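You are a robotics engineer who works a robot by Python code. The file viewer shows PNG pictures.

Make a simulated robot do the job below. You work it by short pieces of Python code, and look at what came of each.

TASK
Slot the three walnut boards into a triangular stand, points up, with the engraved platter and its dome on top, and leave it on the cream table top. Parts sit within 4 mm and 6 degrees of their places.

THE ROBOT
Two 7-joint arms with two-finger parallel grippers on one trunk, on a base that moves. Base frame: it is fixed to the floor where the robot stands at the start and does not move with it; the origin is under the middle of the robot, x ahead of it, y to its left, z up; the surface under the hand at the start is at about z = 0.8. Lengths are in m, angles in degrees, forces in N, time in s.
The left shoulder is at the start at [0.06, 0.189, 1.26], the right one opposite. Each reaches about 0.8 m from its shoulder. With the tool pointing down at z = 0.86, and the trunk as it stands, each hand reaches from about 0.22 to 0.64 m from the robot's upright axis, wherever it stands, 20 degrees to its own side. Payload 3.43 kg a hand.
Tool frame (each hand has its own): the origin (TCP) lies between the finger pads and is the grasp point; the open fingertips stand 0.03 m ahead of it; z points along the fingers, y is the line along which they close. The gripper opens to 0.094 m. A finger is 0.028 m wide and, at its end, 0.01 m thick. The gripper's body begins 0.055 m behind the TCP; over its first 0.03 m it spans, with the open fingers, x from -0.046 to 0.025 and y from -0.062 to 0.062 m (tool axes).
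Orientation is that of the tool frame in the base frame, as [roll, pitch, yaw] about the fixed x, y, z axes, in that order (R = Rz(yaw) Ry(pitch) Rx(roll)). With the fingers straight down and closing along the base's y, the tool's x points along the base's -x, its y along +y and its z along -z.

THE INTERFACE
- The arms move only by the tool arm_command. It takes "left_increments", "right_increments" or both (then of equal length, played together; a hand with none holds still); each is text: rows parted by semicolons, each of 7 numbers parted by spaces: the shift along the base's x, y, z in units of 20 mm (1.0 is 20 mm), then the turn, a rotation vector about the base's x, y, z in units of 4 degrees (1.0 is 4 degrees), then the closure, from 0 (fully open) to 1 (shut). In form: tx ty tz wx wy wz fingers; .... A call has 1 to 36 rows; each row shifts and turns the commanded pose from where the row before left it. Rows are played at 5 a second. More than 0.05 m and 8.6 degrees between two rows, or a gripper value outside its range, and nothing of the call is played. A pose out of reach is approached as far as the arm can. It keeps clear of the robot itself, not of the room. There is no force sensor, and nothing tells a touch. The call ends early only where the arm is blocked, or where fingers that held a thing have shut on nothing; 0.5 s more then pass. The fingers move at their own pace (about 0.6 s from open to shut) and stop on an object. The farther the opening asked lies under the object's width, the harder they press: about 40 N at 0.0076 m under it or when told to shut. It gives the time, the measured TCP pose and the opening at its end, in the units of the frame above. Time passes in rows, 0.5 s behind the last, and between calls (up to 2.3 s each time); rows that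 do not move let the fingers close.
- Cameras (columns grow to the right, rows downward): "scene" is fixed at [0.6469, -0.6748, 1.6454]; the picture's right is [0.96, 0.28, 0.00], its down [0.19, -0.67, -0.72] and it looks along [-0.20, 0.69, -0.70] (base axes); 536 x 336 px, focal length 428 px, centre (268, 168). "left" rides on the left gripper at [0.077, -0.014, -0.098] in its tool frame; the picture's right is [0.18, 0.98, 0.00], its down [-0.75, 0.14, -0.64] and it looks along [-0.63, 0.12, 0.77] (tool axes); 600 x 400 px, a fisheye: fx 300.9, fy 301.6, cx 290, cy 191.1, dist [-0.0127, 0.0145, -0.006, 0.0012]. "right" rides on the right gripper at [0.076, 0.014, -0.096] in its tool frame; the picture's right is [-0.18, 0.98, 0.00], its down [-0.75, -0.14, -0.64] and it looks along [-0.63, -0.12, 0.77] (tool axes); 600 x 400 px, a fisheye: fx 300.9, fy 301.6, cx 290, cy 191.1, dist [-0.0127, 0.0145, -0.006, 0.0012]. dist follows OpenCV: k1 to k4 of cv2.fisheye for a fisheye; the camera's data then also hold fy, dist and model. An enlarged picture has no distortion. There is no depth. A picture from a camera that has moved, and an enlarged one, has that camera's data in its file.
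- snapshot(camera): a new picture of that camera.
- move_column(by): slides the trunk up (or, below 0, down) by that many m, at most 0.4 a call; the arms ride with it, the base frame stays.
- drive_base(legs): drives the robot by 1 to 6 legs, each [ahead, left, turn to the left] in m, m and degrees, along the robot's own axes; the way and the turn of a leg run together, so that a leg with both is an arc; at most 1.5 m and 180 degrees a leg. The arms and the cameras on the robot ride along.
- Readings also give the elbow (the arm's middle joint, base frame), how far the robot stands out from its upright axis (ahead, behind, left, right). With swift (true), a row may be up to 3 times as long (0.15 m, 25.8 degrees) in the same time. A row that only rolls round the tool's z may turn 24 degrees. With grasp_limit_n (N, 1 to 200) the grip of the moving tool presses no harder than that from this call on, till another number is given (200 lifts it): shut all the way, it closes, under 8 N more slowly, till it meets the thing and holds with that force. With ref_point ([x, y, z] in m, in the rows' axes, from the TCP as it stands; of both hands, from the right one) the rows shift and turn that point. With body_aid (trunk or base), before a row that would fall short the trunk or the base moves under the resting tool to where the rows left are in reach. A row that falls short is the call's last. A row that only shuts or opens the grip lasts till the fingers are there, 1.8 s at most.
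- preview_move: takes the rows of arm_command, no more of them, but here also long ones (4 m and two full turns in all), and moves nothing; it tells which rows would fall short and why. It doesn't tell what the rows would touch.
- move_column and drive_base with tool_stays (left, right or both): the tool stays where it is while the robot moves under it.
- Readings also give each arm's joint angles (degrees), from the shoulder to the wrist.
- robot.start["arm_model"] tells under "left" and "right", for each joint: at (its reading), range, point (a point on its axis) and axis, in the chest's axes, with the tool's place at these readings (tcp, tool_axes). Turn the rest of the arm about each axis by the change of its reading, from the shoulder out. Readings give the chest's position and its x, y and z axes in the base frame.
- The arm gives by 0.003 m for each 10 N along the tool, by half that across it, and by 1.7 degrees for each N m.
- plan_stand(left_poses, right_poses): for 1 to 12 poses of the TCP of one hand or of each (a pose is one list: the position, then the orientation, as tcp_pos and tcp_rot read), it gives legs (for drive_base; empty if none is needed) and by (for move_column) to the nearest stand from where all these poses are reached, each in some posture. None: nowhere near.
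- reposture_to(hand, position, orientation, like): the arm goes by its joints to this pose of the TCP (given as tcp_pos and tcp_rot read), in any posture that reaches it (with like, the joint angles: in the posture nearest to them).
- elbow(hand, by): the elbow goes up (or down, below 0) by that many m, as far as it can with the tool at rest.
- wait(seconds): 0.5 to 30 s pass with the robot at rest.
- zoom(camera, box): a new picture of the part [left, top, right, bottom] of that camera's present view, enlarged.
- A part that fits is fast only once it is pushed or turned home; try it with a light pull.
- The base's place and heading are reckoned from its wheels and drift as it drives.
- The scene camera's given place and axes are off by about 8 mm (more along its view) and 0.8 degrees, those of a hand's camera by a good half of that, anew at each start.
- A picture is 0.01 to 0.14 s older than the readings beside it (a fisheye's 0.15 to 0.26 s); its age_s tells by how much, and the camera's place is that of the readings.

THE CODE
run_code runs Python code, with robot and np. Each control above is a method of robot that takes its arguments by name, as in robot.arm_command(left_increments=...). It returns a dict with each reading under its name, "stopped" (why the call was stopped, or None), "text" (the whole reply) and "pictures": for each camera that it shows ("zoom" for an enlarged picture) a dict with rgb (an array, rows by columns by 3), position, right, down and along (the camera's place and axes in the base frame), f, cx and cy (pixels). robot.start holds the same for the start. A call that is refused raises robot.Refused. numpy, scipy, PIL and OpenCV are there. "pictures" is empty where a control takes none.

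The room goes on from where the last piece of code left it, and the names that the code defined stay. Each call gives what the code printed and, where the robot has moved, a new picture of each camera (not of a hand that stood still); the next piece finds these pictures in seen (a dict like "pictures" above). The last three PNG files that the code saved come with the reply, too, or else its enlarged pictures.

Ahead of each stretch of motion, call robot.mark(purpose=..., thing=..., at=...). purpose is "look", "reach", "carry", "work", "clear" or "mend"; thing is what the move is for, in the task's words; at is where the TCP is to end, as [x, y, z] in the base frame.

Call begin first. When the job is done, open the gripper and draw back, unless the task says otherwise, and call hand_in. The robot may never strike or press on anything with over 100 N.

Request:
begin()

```text
The code runs in /workdir/runs/start0.
clock: 0.0
left_tcp_pos: [0.4135, 0.2114, 1.0725]
left_tcp_rot: [180.0, -0.2, 179.9]
left_finger_gap: 0.0938
left_joint angles: [3.7, 22.0, 21.1, 108.4, 0.0, 28.5, -3.7]
left_elbow: [0.2529, 0.2003, 1.4993]
right_tcp_pos: [0.3321, -0.1091, 1.1065]
right_tcp_rot: [179.9, 0.0, 179.9]
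right_finger_gap: 0.094
right_joint angles: [-16.2, 11.5, 15.2, 127.7, 0.0, 25.6, 16.2]
right_elbow: [0.1903, -0.1495, 1.5391]
trunk travel left (down, up): [-0.832, 0.158]
robot x, y, heading: [-0.0013, 0.0008, -0.1]
stands out: [0.46, 0.23, 0.274, 0.27]
chest position: [0.0019, 0.0006, 1.26]
chest axes: [[1.0, 0.0, -0.0013], [0.0, 1.0, -0.0003], [0.0013, 0.0003, 1.0]]
at 0 s; pictures: scene, right, left
```

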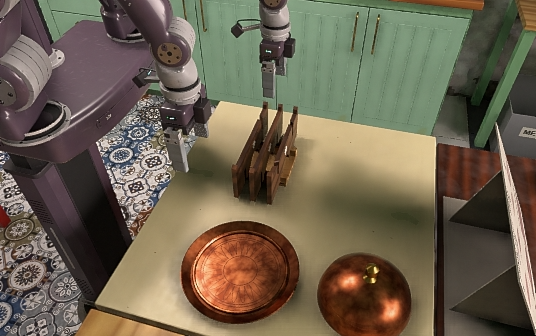

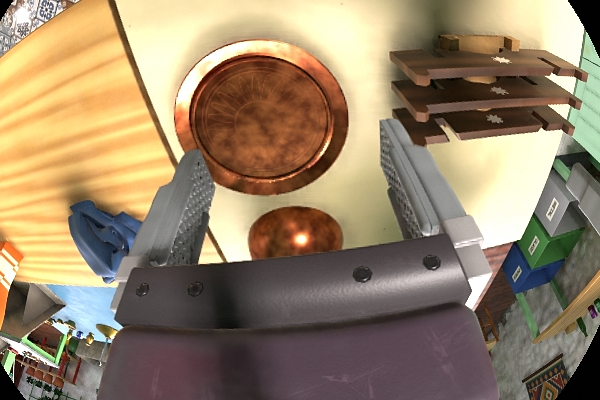

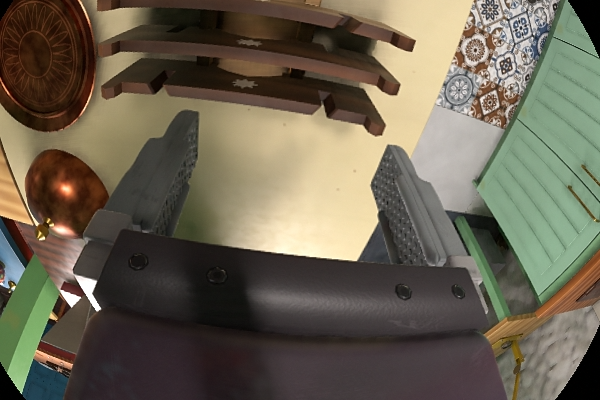

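```python
from PIL import Image
import cv2
print(robot.start.keys())
for k,v in robot.start['pictures'].items():
    print(k,{a:b for a,b in v.items() if a!='rgb'})
print(robot.start['arm_model'])
z=robot.zoom(camera='scene',box=[215,90,325,215])
print(z['text']); p=z['pictures']['zoom']; print(p['rgb'].shape,{a:b for a,b in p.items() if a!='rgb'})
z2=robot.zoom(camera='right',box=[380,10,600,170])
z3=robot.zoom(camera='left',box=[80,0,430,160])
```

```text
dict_keys(['stopped', 'text', 'clock', 'left_tcp_pos', 'left_tcp_rot', 'left_finger_gap', 'left_joint angles', 'left_elbow', 'right_tcp_pos', 'right_tcp_rot', 'right_finger_gap', 'right_joint angles', 'right_elbow', 'trunk travel left (down, up)', 'robot x, y, heading', 'stands out', 'chest position', 'chest axes', 'pictures', 'arm_model'])
scene {'position': array([ 0.6469, -0.6748,  1.6454]), 'right': array([0.9607, 0.2777, 0.    ]), 'down': array([ 0.194 , -0.6711, -0.7155]), 'along': array([-0.1987,  0.6873, -0.6986]), 'f': 428.2, 'cx': 268.0, 'cy': 168.0, 'age_s': 0.11}
right {'position': array([ 0.2572, -0.0952,  1.2046]), 'right': array([ 0.1843,  0.9829, -0.0017]), 'down': array([ 0.7539, -0.1402,  0.6418]), 'along': array([ 0.6306, -0.1197, -0.7669]), 'f': 300.9, 'cx': 290.0, 'cy': 191.1, 'fy': 301.6, 'dist': array([-0.0127,  0.0145, -0.006 ,  0.0012]), 'model': 'fisheye', 'age_s': 0.196}
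left {'position': array([0.3366, 0.1982, 1.171 ]), 'right': array([-1.832e-01,  9.831e-01,  4.000e-04]), 'down': array([0.7548, 0.1404, 0.6408]), 'along': array([ 0.6298,  0.1177, -0.7677]), 'f': 300.9, 'cx': 290.0, 'cy': 191.1, 'fy': 301.6, 'dist': array([-0.0127,  0.0145, -0.006 ,  0.0012]), 'model': 'fisheye', 'age_s': 0.222}
{'left': {'at': [3.67, 21.98, 21.11, 108.41, -0.01, 28.48, -3.67], 'range': [[-129.0, 129.0], [-18.0, 155.0], [-26.0, 95.0], [2.0, 147.0], [-164.0, 164.0], [-115.0, 55.0], [-172.0, 172.0]], 'point': [[0.0584, 0.1885, -0.0995], [0.0583, 0.1885, 0.0005], [0.1174, 0.1922, 0.1478], [0.2508, 0.2008, 0.2403], [0.3225, 0.2054, 0.1808], [0.4103, 0.211, 0.0193], [0.4104, 0.211, -0.0507]], 'axis': [[-0.0013, -0.0003, 1.0], [-0.064, 0.998, 0.0002], [-0.064, 0.998, 0.0002], [-0.064, 0.998, 0.0002], [-0.4774, -0.0308, 0.8782], [-0.0639, 0.998, 0.0003], [-0.0017, -0.0004, 1.0]], 'slides': [False, False, False, False, False, False, False], 'tcp': [0.4107, 0.2111, -0.1857], 'tool_axes': [[-1.0, 0.0001, -0.0017], [0.0001, 1.0, 0.0004], [0.0017, 0.0004, -1.0]]}, 'right': {'at': [-16.17, 11.46, 15.24, 127.71, -0.02, 25.56, 16.19], 'range': [[-129.0, 129.0], [-18.0, 155.0], [-26.0, 95.0], [2.0, 147.0], [-164.0, 164.0], [-115.0, 55.0], [-172.0, 172.0]], 'point': [[0.0584, -0.1892, -0.0996], [0.0583, -0.1892, 0.0004], [0.0884, -0.1805, 0.1561], [0.1865, -0.152, 0.2824], [0.2525, -0.1329, 0.2195], [0.329, -0.1107, 0.0537], [0.3292, -0.1107, -0.0163]], 'axis': [[0.0013, 0.0003, -1.0], [-0.2785, 0.9604, -0.0001], [-0.2785, 0.9604, -0.0001], [-0.2785, 0.9604, -0.0001], [0.416, 0.1205, -0.9014], [-0.2788, 0.9603, -0.0003], [0.0017, 0.0002, -1.0]], 'slides': [False, False, False, False, False, False, False], 'tcp': [0.3294, -0.1107, -0.1513], 'tool_axes': [[-1.0, 0.0, -0.0017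], [0.0, 1.0, 0.0002], [0.0017, 0.0002, -1.0]]}}
2.69 times; it has an f, cx and cy of its own
(336, 536, 3) {'position': array([ 0.6469, -0.6748,  1.6454]), 'right': array([0.9607, 0.2777, 0.    ]), 'down': array([ 0.194 , -0.6711, -0.7155]), 'along': array([-0.1987,  0.6873, -0.6986]), 'f': 1150.9, 'cx': 262.6, 'cy': 209.7, 'age_s': 0.11}
at 0 s; pictures: 002_zoom.png, 003_zoom.png, 004_zoom.png
```

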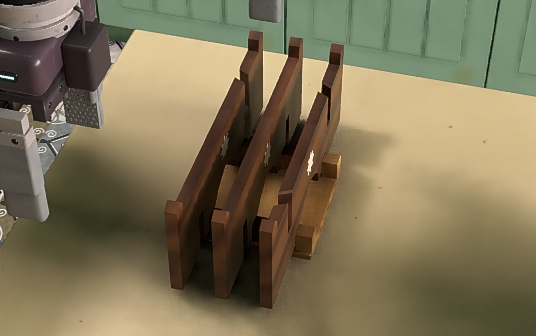

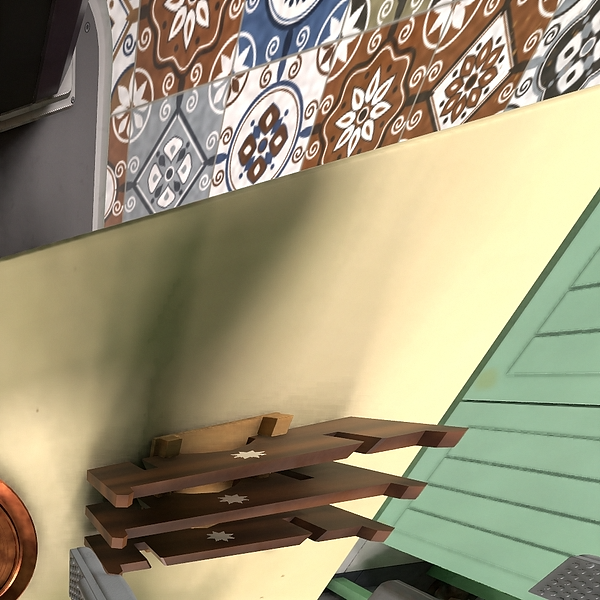

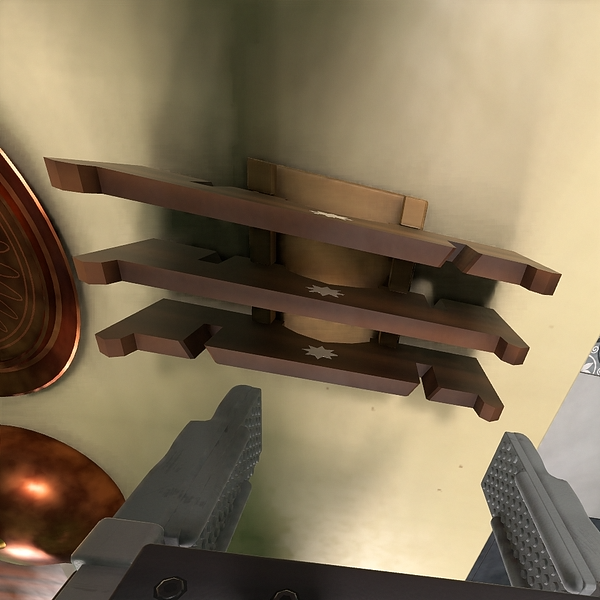

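```python
import pickle
Z={}
def zoom(name,cam,box):
    p=robot.zoom(camera=cam,box=box)['pictures']['zoom']; Z[name]=p
    print(name,p['rgb'].shape,{a:(np.round(b,4).tolist() if not isinstance(b,str) else b) for a,b in p.items() if a!='rgb'})
    return p
zoom('s_a','scene',[225,150,300,210])
zoom('s_b','scene',[245,95,310,155])
zoom('s_c','scene',[170,210,420,336])
```

```text
s_a (336, 536, 3) {'position': [0.6469, -0.6748, 1.6454], 'right': [0.9607, 0.2777, 0.0], 'down': [0.194, -0.6711, -0.7155], 'along': [-0.1987, 0.6873, -0.6986], 'f': 2397.7, 'cx': 298.8, 'cy': 100.8, 'age_s': 0.11}
s_b (336, 536, 3) {'position': [0.6469, -0.6748, 1.6454], 'right': [0.9607, 0.2777, 0.0], 'down': [0.194, -0.6711, -0.7155], 'along': [-0.1987, 0.6873, -0.6986], 'f': 2397.7, 'cx': 214.8, 'cy': 408.8, 'age_s': 0.11}
s_c (336, 536, 3) {'position': [0.6469, -0.6748, 1.6454], 'right': [0.9607, 0.2777, 0.0], 'down': [0.194, -0.6711, -0.7155], 'along': [-0.1987, 0.6873, -0.6986], 'f': 918.0, 'cx': 210.1, 'cy': -24.2, 'age_s': 0.11}
at 0 s; pictures: 005_zoom.png, 006_zoom.png, 007_zoom.png
```

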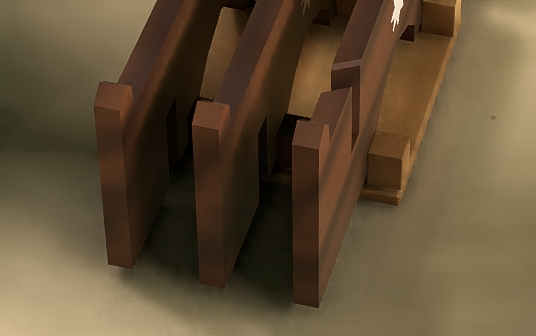

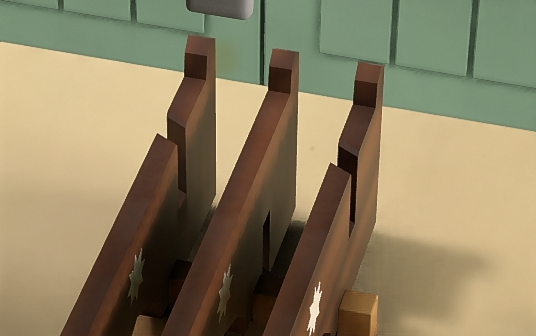

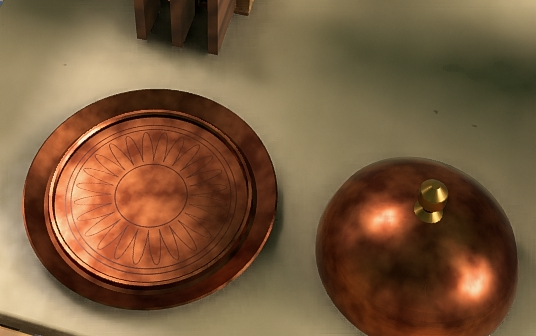

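```python
zoom('l_a','left',[90,0,210,115])
zoom('l_b','left',[300,10,430,140])
zoom('l_c','left',[190,0,320,120])
```

```text
l_a (600, 600, 3) {'position': [0.3366, 0.1982, 1.171], 'right': [-0.1832, 0.9831, 0.0004], 'down': [0.7548, 0.1404, 0.6408], 'along': [0.6298, 0.1177, -0.7677], 'f': 889.4, 'cx': 847.8, 'cy': 821.6, 'age_s': 0.222}
l_b (600, 600, 3) {'position': [0.3366, 0.1982, 1.171], 'right': [-0.1832, 0.9831, 0.0004], 'down': [0.7548, 0.1404, 0.6408], 'along': [0.6298, 0.1177, -0.7677], 'f': 1028.3, 'cx': -18.1, 'cy': 775.8, 'age_s': 0.222}
l_c (600, 600, 3) {'position': [0.3366, 0.1982, 1.171], 'right': [-0.1832, 0.9831, 0.0004], 'down': [0.7548, 0.1404, 0.6408], 'along': [0.6298, 0.1177, -0.7677], 'f': 1127.6, 'cx': 462.8, 'cy': 871.9, 'age_s': 0.222}
at 0 s; pictures: 008_zoom.png, 009_zoom.png, 010_zoom.png
```

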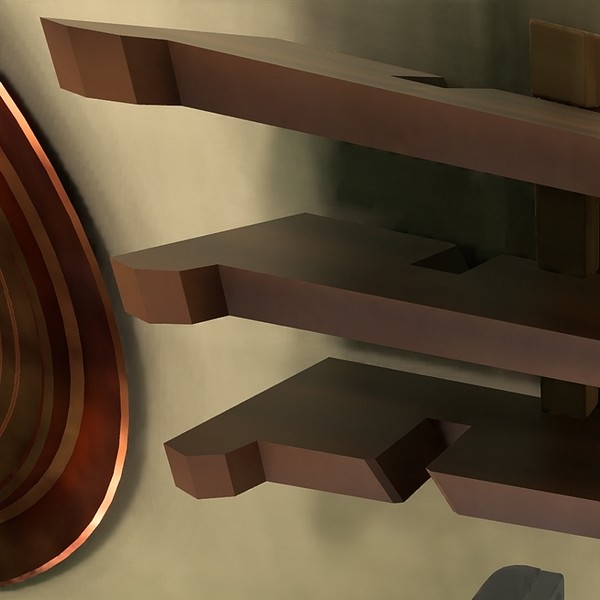

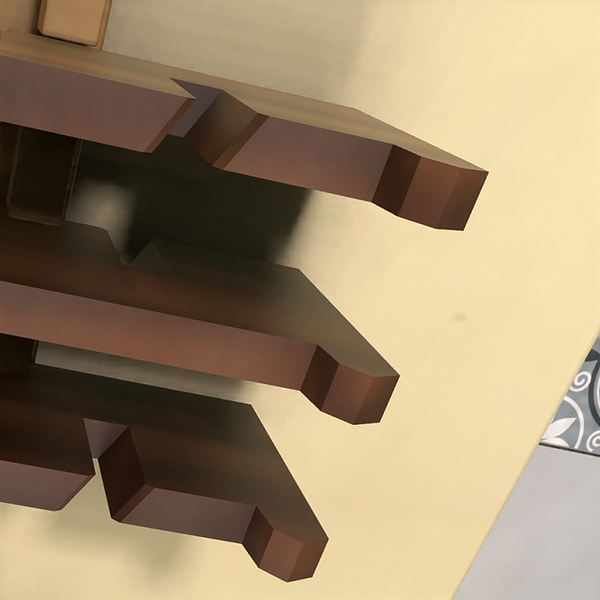

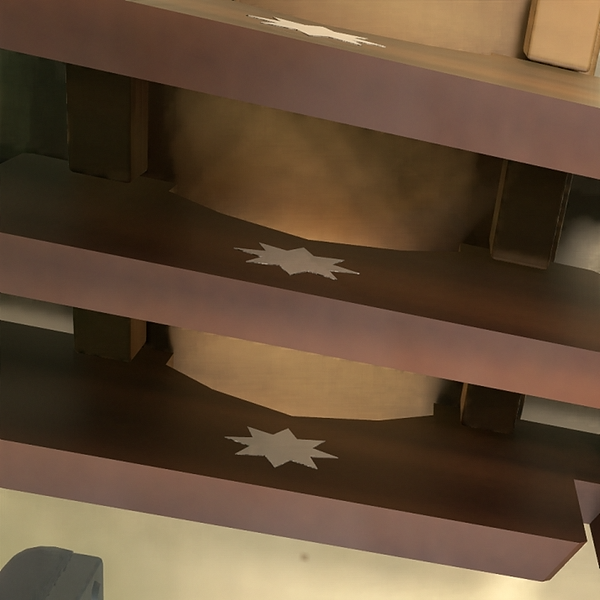

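```python
zoom('r_a','right',[380,40,490,150])
zoom('r_b','right',[485,35,595,145])
zoom('r_c','right',[165,25,360,215])
```

```text
r_a (600, 600, 3) {'position': [0.2572, -0.0952, 1.2046], 'right': [0.1843, 0.9829, -0.0017], 'down': [0.7539, -0.1402, 0.6418], 'along': [0.6306, -0.1197, -0.7669], 'f': 1049.2, 'cx': -325.9, 'cy': 723.1, 'age_s': 0.196}
r_b (600, 600, 3) {'position': [0.2572, -0.0952, 1.2046], 'right': [0.1843, 0.9829, -0.0017], 'down': [0.7539, -0.1402, 0.6418], 'along': [0.6306, -0.1197, -0.7669], 'f': 305.6, 'cx': -55.5, 'cy': 655.1, 'age_s': 0.196}
r_c (600, 600, 3) {'position': [0.2572, -0.0952, 1.2046], 'right': [0.1843, 0.9829, -0.0017], 'down': [0.7539, -0.1402, 0.6418], 'along': [0.6306, -0.1197, -0.7669], 'f': 784.4, 'cx': 391.3, 'cy': 526.2, 'age_s': 0.196}
at 0 s; pictures: 011_zoom.png, 012_zoom.png, 013_zoom.png
```

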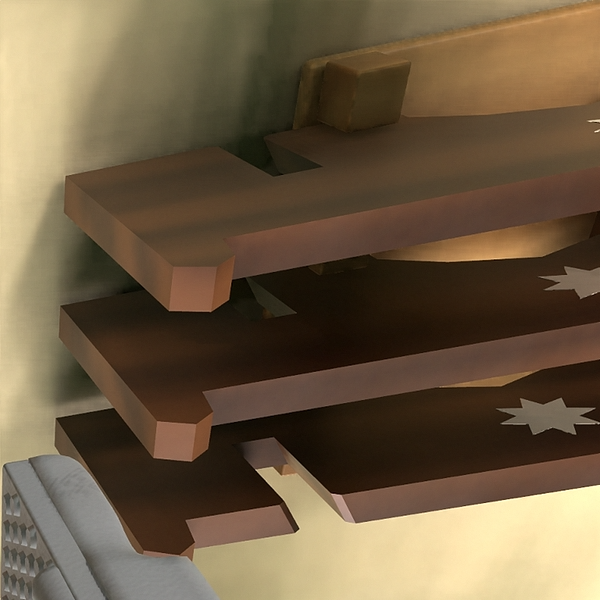

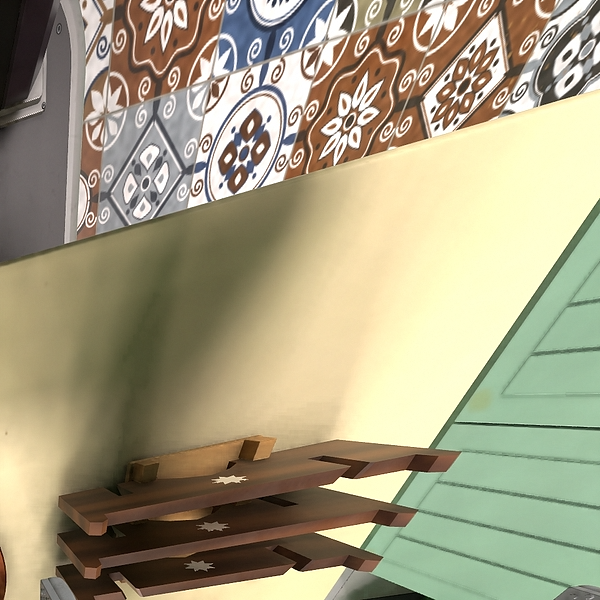

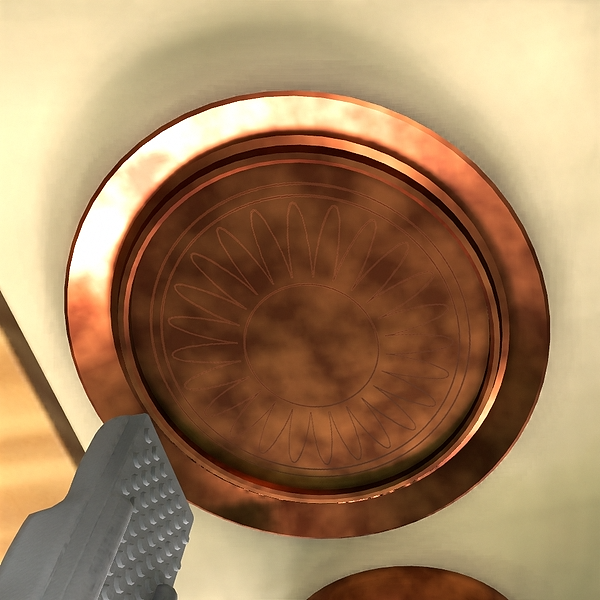

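```python
from scipy.spatial.transform import Rotation as Rot
from scipy.optimize import least_squares
from PIL import ImageDraw
np.set_printoptions(precision=4,suppress=True,linewidth=160)
def camR(p):
    M=np.array([p['right'],p['down'],p['along']],float).T
    U,_,Vt=np.linalg.svd(M); return U@Vt
def ray(p,uv):
    u,v=uv
    if p.get('model')=='fisheye':
        K=np.array([[p['f'],0,p['cx']],[0,p['fy'],p['cy']],[0,0,1.]])
        q=cv2.fisheye.undistortPoints(np.array([[[u,v]]],float),K,np.array(p['dist'],float))[0,0]
        d=np.array([q[0],q[1],1.])
    else: d=np.array([(u-p['cx'])/p['f'],(v-p['cy'])/p.get('fy',p['f']),1.])
    d=camR(p)@d
    return np.array(p['position'],float),d/np.linalg.norm(d)
def proj(p,X):
    X=np.atleast_2d(X); c=(X-np.array(p['position']))@camR(p)
    if p.get('model')=='fisheye':
        r=np.hypot(c[:,0],c[:,1]); th=np.arctan2(r,c[:,2]); k=p['dist']
        td=th*(1+k[0]*th**2+k[1]*th**4+k[2]*th**6+k[3]*th**8)
        return np.c_[p['cx']+p['f']*td*c[:,0]/r,p['cy']+p['fy']*td*c[:,1]/r]
    return np.c_[p['cx']+p['f']*c[:,0]/c[:,2],p['cy']+p.get('fy',p['f'])*c[:,1]/c[:,2]]
def onz(p,uv,z):
    o,d=ray(p,uv); return o+d*(z-o[2])/d[2]
def tri(obs):
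    A=np.zeros((3,3));b=np.zeros(3);rs=[ray(p,uv) for p,uv in obs]
    for o,d in rs:
        M=np.eye(3)-np.outer(d,d);A+=M;b+=M@o
    X=np.linalg.solve(A,b)
    return X,[round(1000*np.linalg.norm(np.cross(X-o,d)),1) for o,d in rs]
def crop(p,box,s=3,name='c.png',gamma=0.6,step=20,pts=None,lines=None):
    im=p['rgb'] if isinstance(p,dict) else p
    l,t,r,b=box
    a=(255*(im[t:b,l:r]/255.)**gamma).astype(np.uint8)
    I=Image.fromarray(a).resize((a.shape[1]*s,a.shape[0]*s),Image.BICUBIC);d=ImageDraw.Draw(I)
    if step:
        for x in range((l//step+1)*step,r,step):
            d.line([((x-l)*s,0),((x-l)*s,6)],fill='cyan');d.text(((x-l)*s-8,8),str(x),fill='cyan')
            for y in range((t//step+1)*step,b,step): d.point([((x-l)*s,(y-t)*s)],fill='cyan')
        for y in range((t//step+1)*step,b,step):
            d.line([(0,(y-t)*s),(6,(y-t)*s)],fill='cyan');d.text((8,(y-t)*s-5),str(y),fill='cyan')
    if pts is not None:
        for x,y in pts: d.ellipse([(x-l)*s-2,(y-t)*s-2,(x-l)*s+2,(y-t)*s+2],outline='lime')
    if lines is not None:
        for ln in lines: d.line([((x-l)*s,(y-t)*s) for x,y in ln],fill='lime')
    I.save(name)
print('A -y tip near',tri([(Z['l_a'],(41,18)),(Z['r_a'],(172,266)),(Z['s_a'],(95,106))]))
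print('A -y tip near',tri([(Z['l_a'],(41,18)),(Z['r_a'],(172,266))]))
print('A -y cham near',tri([(Z['l_a'],(69,25)),(Z['r_a'],(218,266))]))
print('A -y cham2 near',tri([(Z['l_a'],(121,35)),(Z['r_a'],(235,257))]))
print('A -y base near',tri([(Z['l_a'],(166,40)),(Z['r_a'],(226,238))]))
print('A -y bottom near',tri([(Z['l_a'],(279,38)),(Z['r_a'],(65,177)),(Z['s_a'],(108,264))]))
print('B -y bottom near',tri([(Z['l_a'],(305,212)),(Z['r_a'],(60,306)),(Z['s_a'],(199,283))]))
print('C -y bottom near',tri([(Z['l_a'],(329,357)),(Z['r_a'],(56,418)),(Z['s_a'],(293,303))]))
print('A +y tip near',tri([(Z['l_b'],(489,172)),(Z['s_b'],(188,36))]))
print('B +y tip near',tri([(Z['l_b'],(400,376)),(Z['s_b'],(272,48))]))
print('C +y tip near',tri([(Z['l_b'],(329,539)),(Z['s_b'],(358,61))]))
crop(Z['l_a'],(20,0,320,340),3,'c1.png')
crop(Z['r_a'],(40,120,360,480),3,'c2.png')
crop(Z['s_a'],(80,0,420,320),3,'c3.png')
```

```text
A -y tip near (array([0.3594, 0.02  , 0.9118]), [np.float64(4.1), np.float64(6.6), np.float64(5.8)])
A -y tip near (array([0.3629, 0.0208, 0.9085]), [np.float64(4.3), np.float64(4.3)])
A -y cham near (array([0.3627, 0.0303, 0.9146]), [np.float64(4.5), np.float64(4.5)])
A -y cham2 near (array([0.3632, 0.0371, 0.9086]), [np.float64(4.7), np.float64(4.7)])
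A -y base near (array([0.3628, 0.0396, 0.8958]), [np.float64(4.3), np.float64(4.3)])
A -y bottom near (array([0.3599, 0.0209, 0.8086]), [np.float64(4.4), np.float64(7.5), np.float64(6.6)])
B -y bottom near (array([0.4042, 0.0206, 0.81  ]), [np.float64(4.1), np.float64(6.5), np.float64(6.2)])
C -y bottom near (array([0.4488, 0.0209, 0.8104]), [np.float64(3.9), np.float64(5.6), np.float64(5.6)])
A +y tip near (array([0.3531, 0.3112, 0.9147]), [np.float64(5.9), np.float64(5.9)])
B +y tip near (array([0.3975, 0.31  , 0.9175]), [np.float64(5.1), np.float64(5.1)])
C +y tip near (array([0.4418, 0.3103, 0.918 ]), [np.float64(4.2), np.float64(4.2)])
at 0 s; pictures: c1.png, c2.png, c3.png
```

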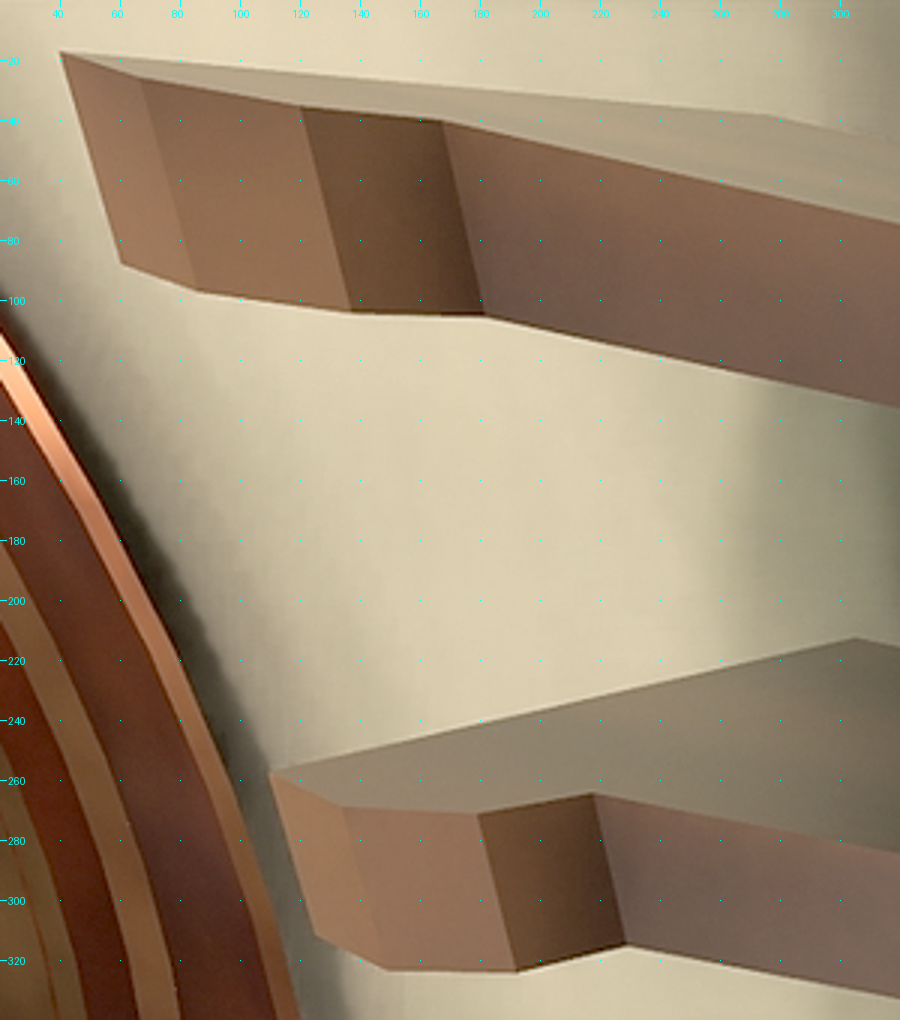

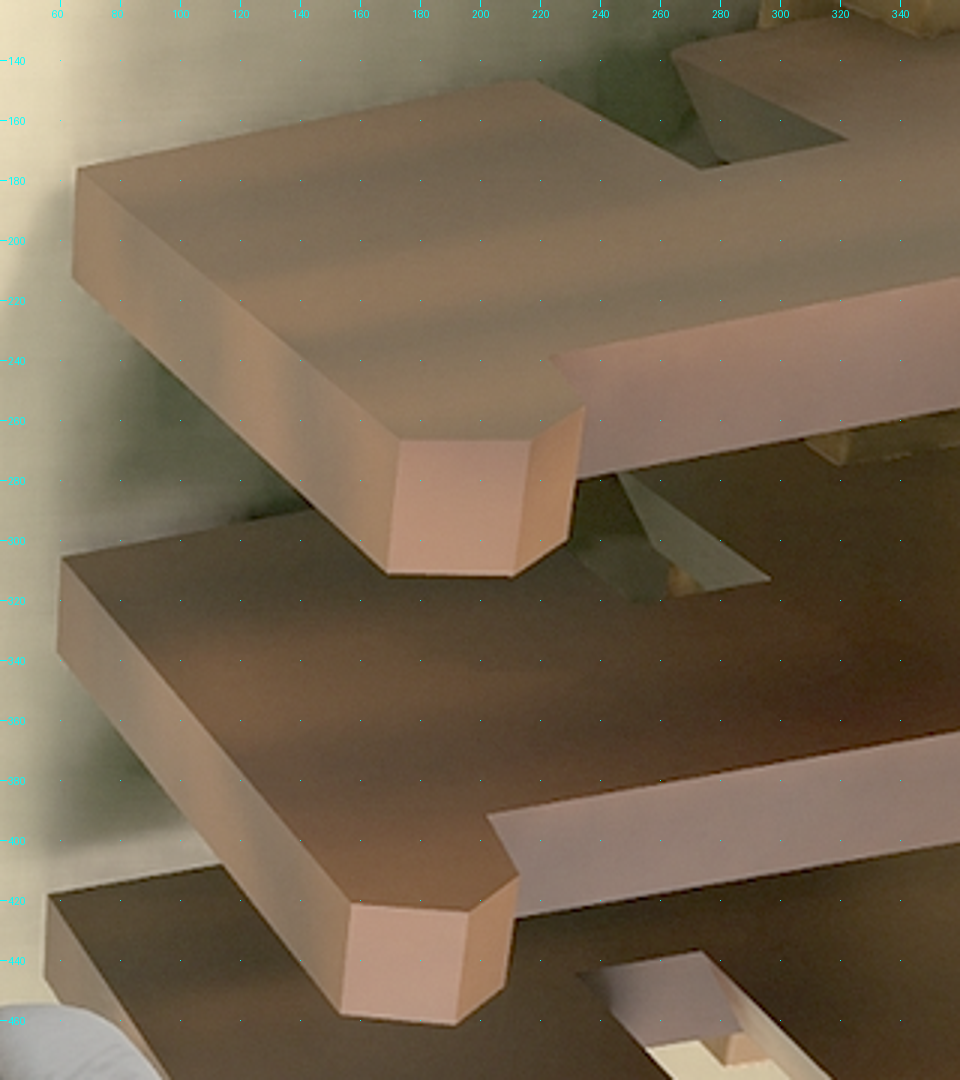

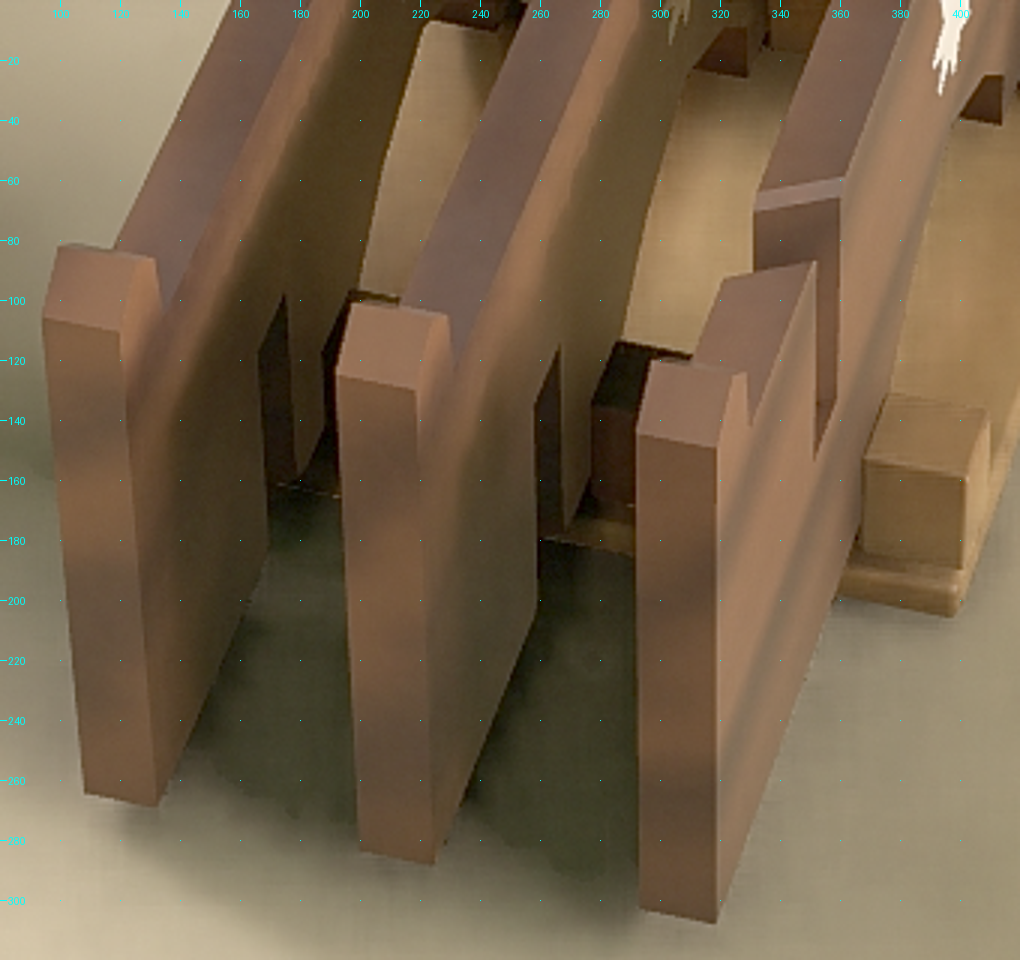

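```python
S0=robot.start['pictures']
for n,uv in dict(near_right=(94,304),near_left=(221,101),far_left=(436,137),far_right=(436,334)).items(): print(n,onz(S0['scene'],uv,0.8))
print(onz(S0['scene'],(240,272),0.81),onz(S0['scene'],(364,305),0.81))
zoom('lf1','left',[125,100,225,240])
zoom('lf2','left',[355,130,475,270])
zoom('sf','scene',[150,60,290,180])
```

```text
near_right [ 0.1653 -0.3449  0.8   ]
near_left [0.1649 0.4231 0.8   ]
far_left [0.8615 0.4295 0.8   ]
far_right [ 0.8664 -0.2104  0.8   ]
[ 0.4416 -0.1901  0.81  ] [ 0.7178 -0.193   0.81  ]
lf1 (600, 600, 3) {'position': [0.3366, 0.1982, 1.171], 'right': [-0.1832, 0.9831, 0.0004], 'down': [0.7548, 0.1404, 0.6408], 'along': [0.6298, 0.1177, -0.7677], 'f': 1124.8, 'cx': 780.9, 'cy': 393.8, 'age_s': 0.222}
lf2 (600, 600, 3) {'position': [0.3366, 0.1982, 1.171], 'right': [-0.1832, 0.9831, 0.0004], 'down': [0.7548, 0.1404, 0.6408], 'along': [0.6298, 0.1177, -0.7677], 'f': 1094.5, 'cx': -219.8, 'cy': 259.9, 'age_s': 0.222}
sf (336, 536, 3) {'position': [0.6469, -0.6748, 1.6454], 'right': [0.9607, 0.2777, 0.0], 'down': [0.194, -0.6711, -0.7155], 'along': [-0.1987, 0.6873, -0.6986], 'f': 1198.8, 'cx': 402.4, 'cy': 302.4, 'age_s': 0.11}
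at 0 s; pictures: 014_zoom.png, 015_zoom.png, 016_zoom.png
```

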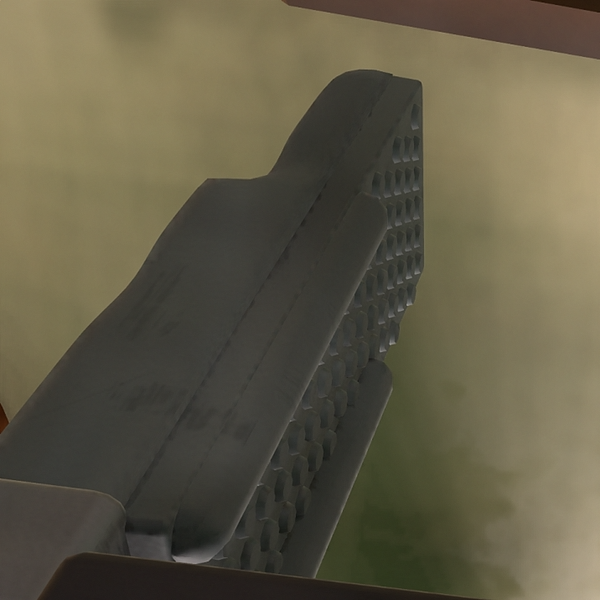

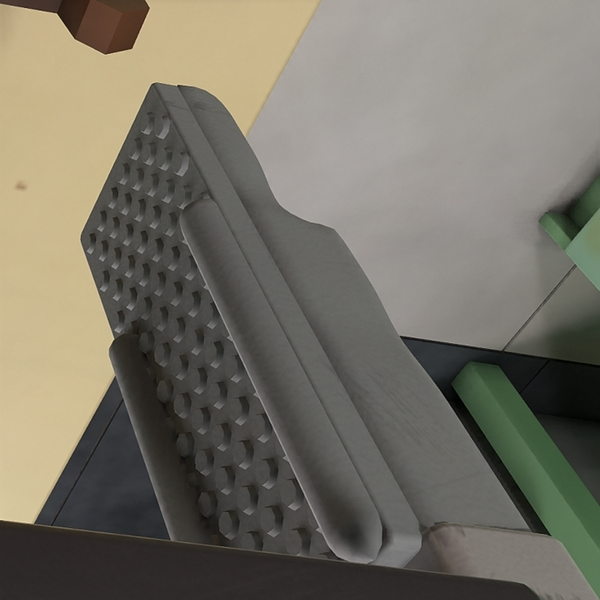

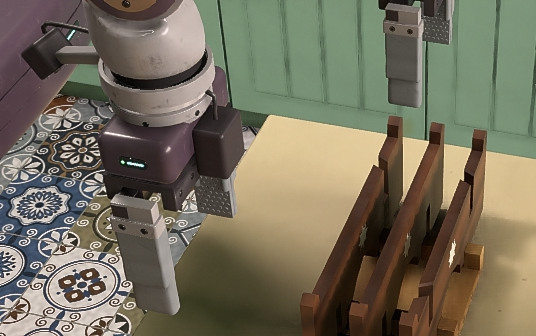

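```python
zoom('rf1','right',[125,135,235,275])
zoom('rf2','right',[365,105,475,245])
zoom('sf2','scene',[160,115,220,175])
```

```text
rf1 (600, 600, 3) {'position': [0.2572, -0.0952, 1.2046], 'right': [0.1843, 0.9829, -0.0017], 'down': [0.7539, -0.1402, 0.6418], 'along': [0.6306, -0.1197, -0.7669], 'f': 1128.6, 'cx': 760.9, 'cy': 237.8, 'age_s': 0.196}
rf2 (600, 600, 3) {'position': [0.2572, -0.0952, 1.2046], 'right': [0.1843, 0.9829, -0.0017], 'down': [0.7539, -0.1402, 0.6418], 'along': [0.6306, -0.1197, -0.7669], 'f': 1092.8, 'cx': -240.4, 'cy': 371.8, 'age_s': 0.196}
sf2 (336, 536, 3) {'position': [0.6469, -0.6748, 1.6454], 'right': [0.9607, 0.2777, 0.0], 'down': [0.194, -0.6711, -0.7155], 'along': [-0.1987, 0.6873, -0.6986], 'f': 2397.7, 'cx': 704.8, 'cy': 296.8, 'age_s': 0.11}
at 0 s; pictures: 017_zoom.png, 018_zoom.png, 019_zoom.png
```

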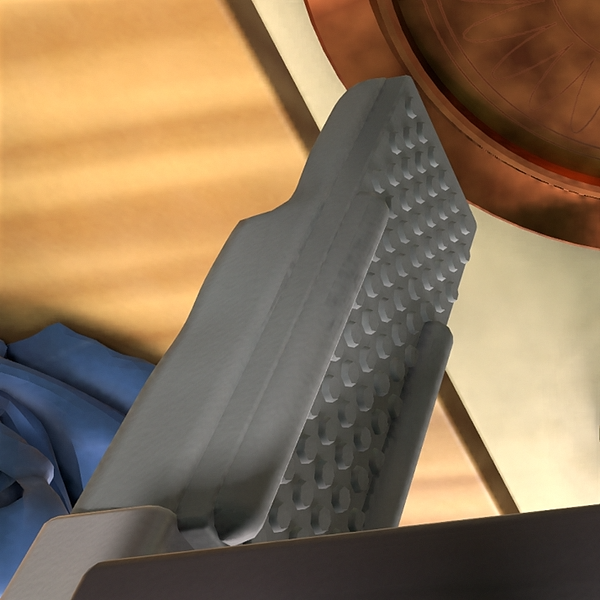

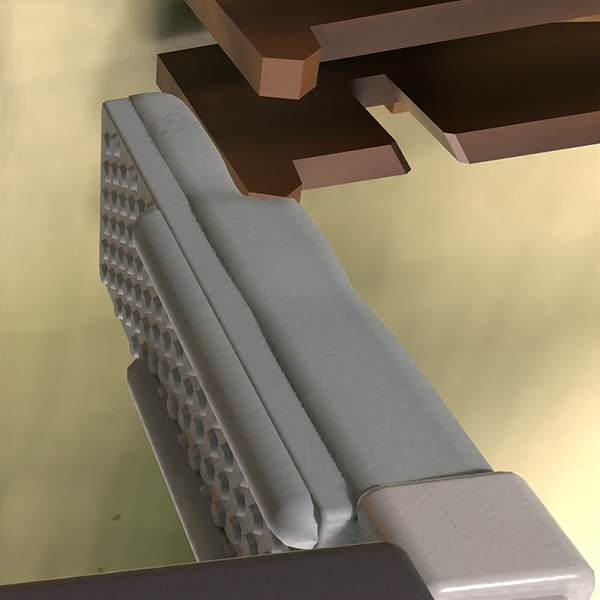

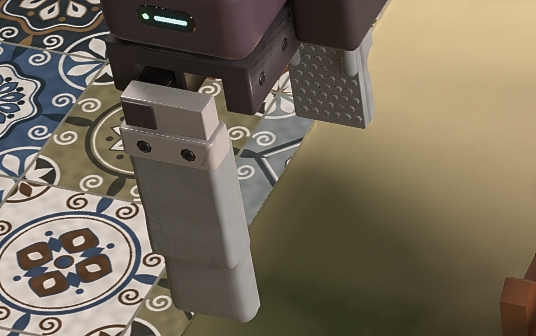

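```python
zoom('sp1','scene',[175,215,305,330])
zoom('sp2','scene',[245,255,310,320])
zoom('sd','scene',[340,250,400,306])
```

```text
sp1 (336, 536, 3) {'position': [0.6469, -0.6748, 1.6454], 'right': [0.9607, 0.2777, 0.0], 'down': [0.194, -0.6711, -0.7155], 'along': [-0.1987, 0.6873, -0.6986], 'f': 1251.0, 'cx': 349.8, 'cy': -137.3, 'age_s': 0.11}
sp2 (336, 536, 3) {'position': [0.6469, -0.6748, 1.6454], 'right': [0.9607, 0.2777, 0.0], 'down': [0.194, -0.6711, -0.7155], 'along': [-0.1987, 0.6873, -0.6986], 'f': 2213.2, 'cx': 218.9, 'cy': -449.7, 'age_s': 0.11}
sd (336, 536, 3) {'position': [0.6469, -0.6748, 1.6454], 'right': [0.9607, 0.2777, 0.0], 'down': [0.194, -0.6711, -0.7155], 'along': [-0.1987, 0.6873, -0.6986], 'f': 2568.9, 'cx': -344.0, 'cy': -492.0, 'age_s': 0.11}
at 0 s; pictures: 020_zoom.png, 021_zoom.png, 022_zoom.png
```

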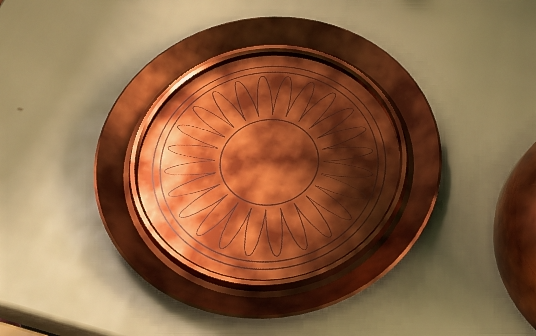

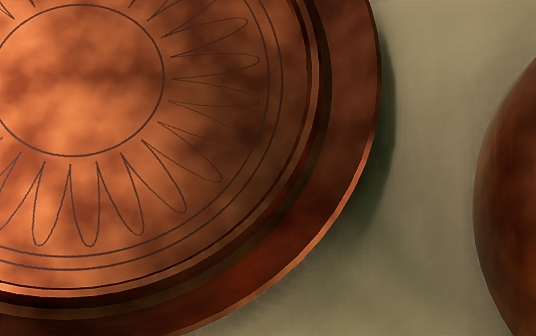

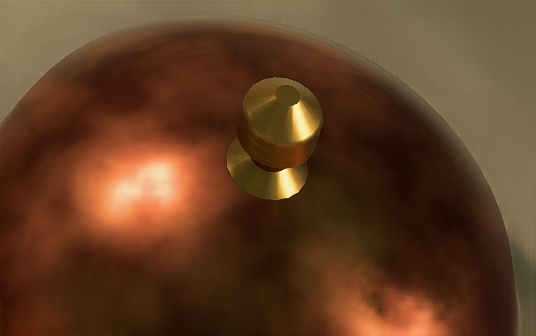

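```python
crop(Z['l_a'],(150,330,490,540),3,'c1.png')
crop(Z['l_b'],(90,60,510,440),2,'c2.png')
crop(Z['l_b'],(30,390,350,600),3,'c3.png')
```

```text
at 0 s; pictures: c1.png, c2.png, c3.png
```

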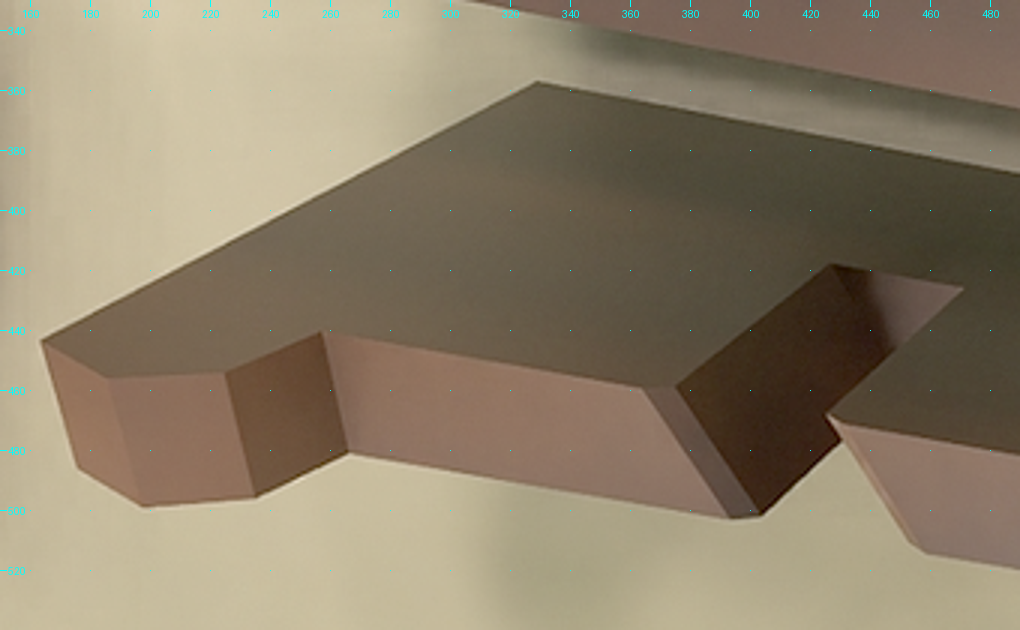

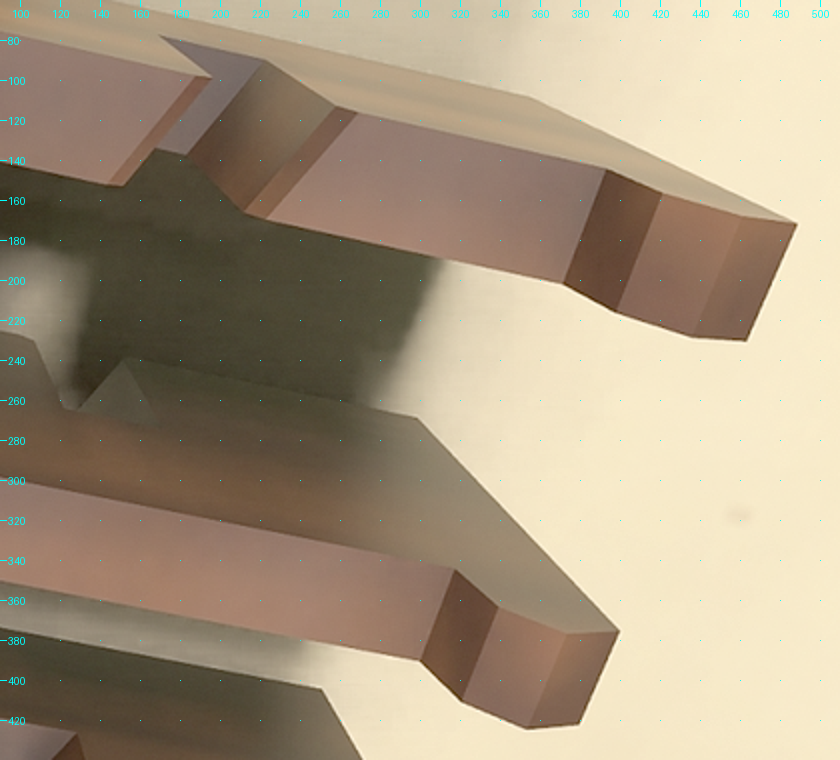

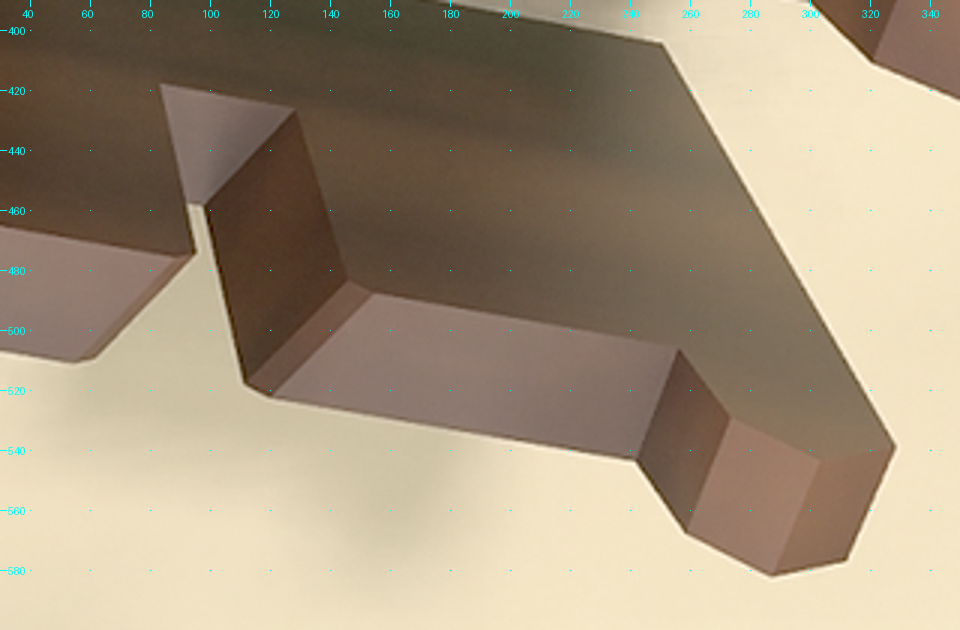

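```python
crop(Z['s_b'],(130,20,400,300),3,'c1.png')
crop(Z['l_a'],(370,50,530,300),4,'c2.png')
crop(Z['r_a'],(170,420,380,570),4,'c3.png')
```

```text
at 0 s; pictures: c1.png, c2.png, c3.png
```

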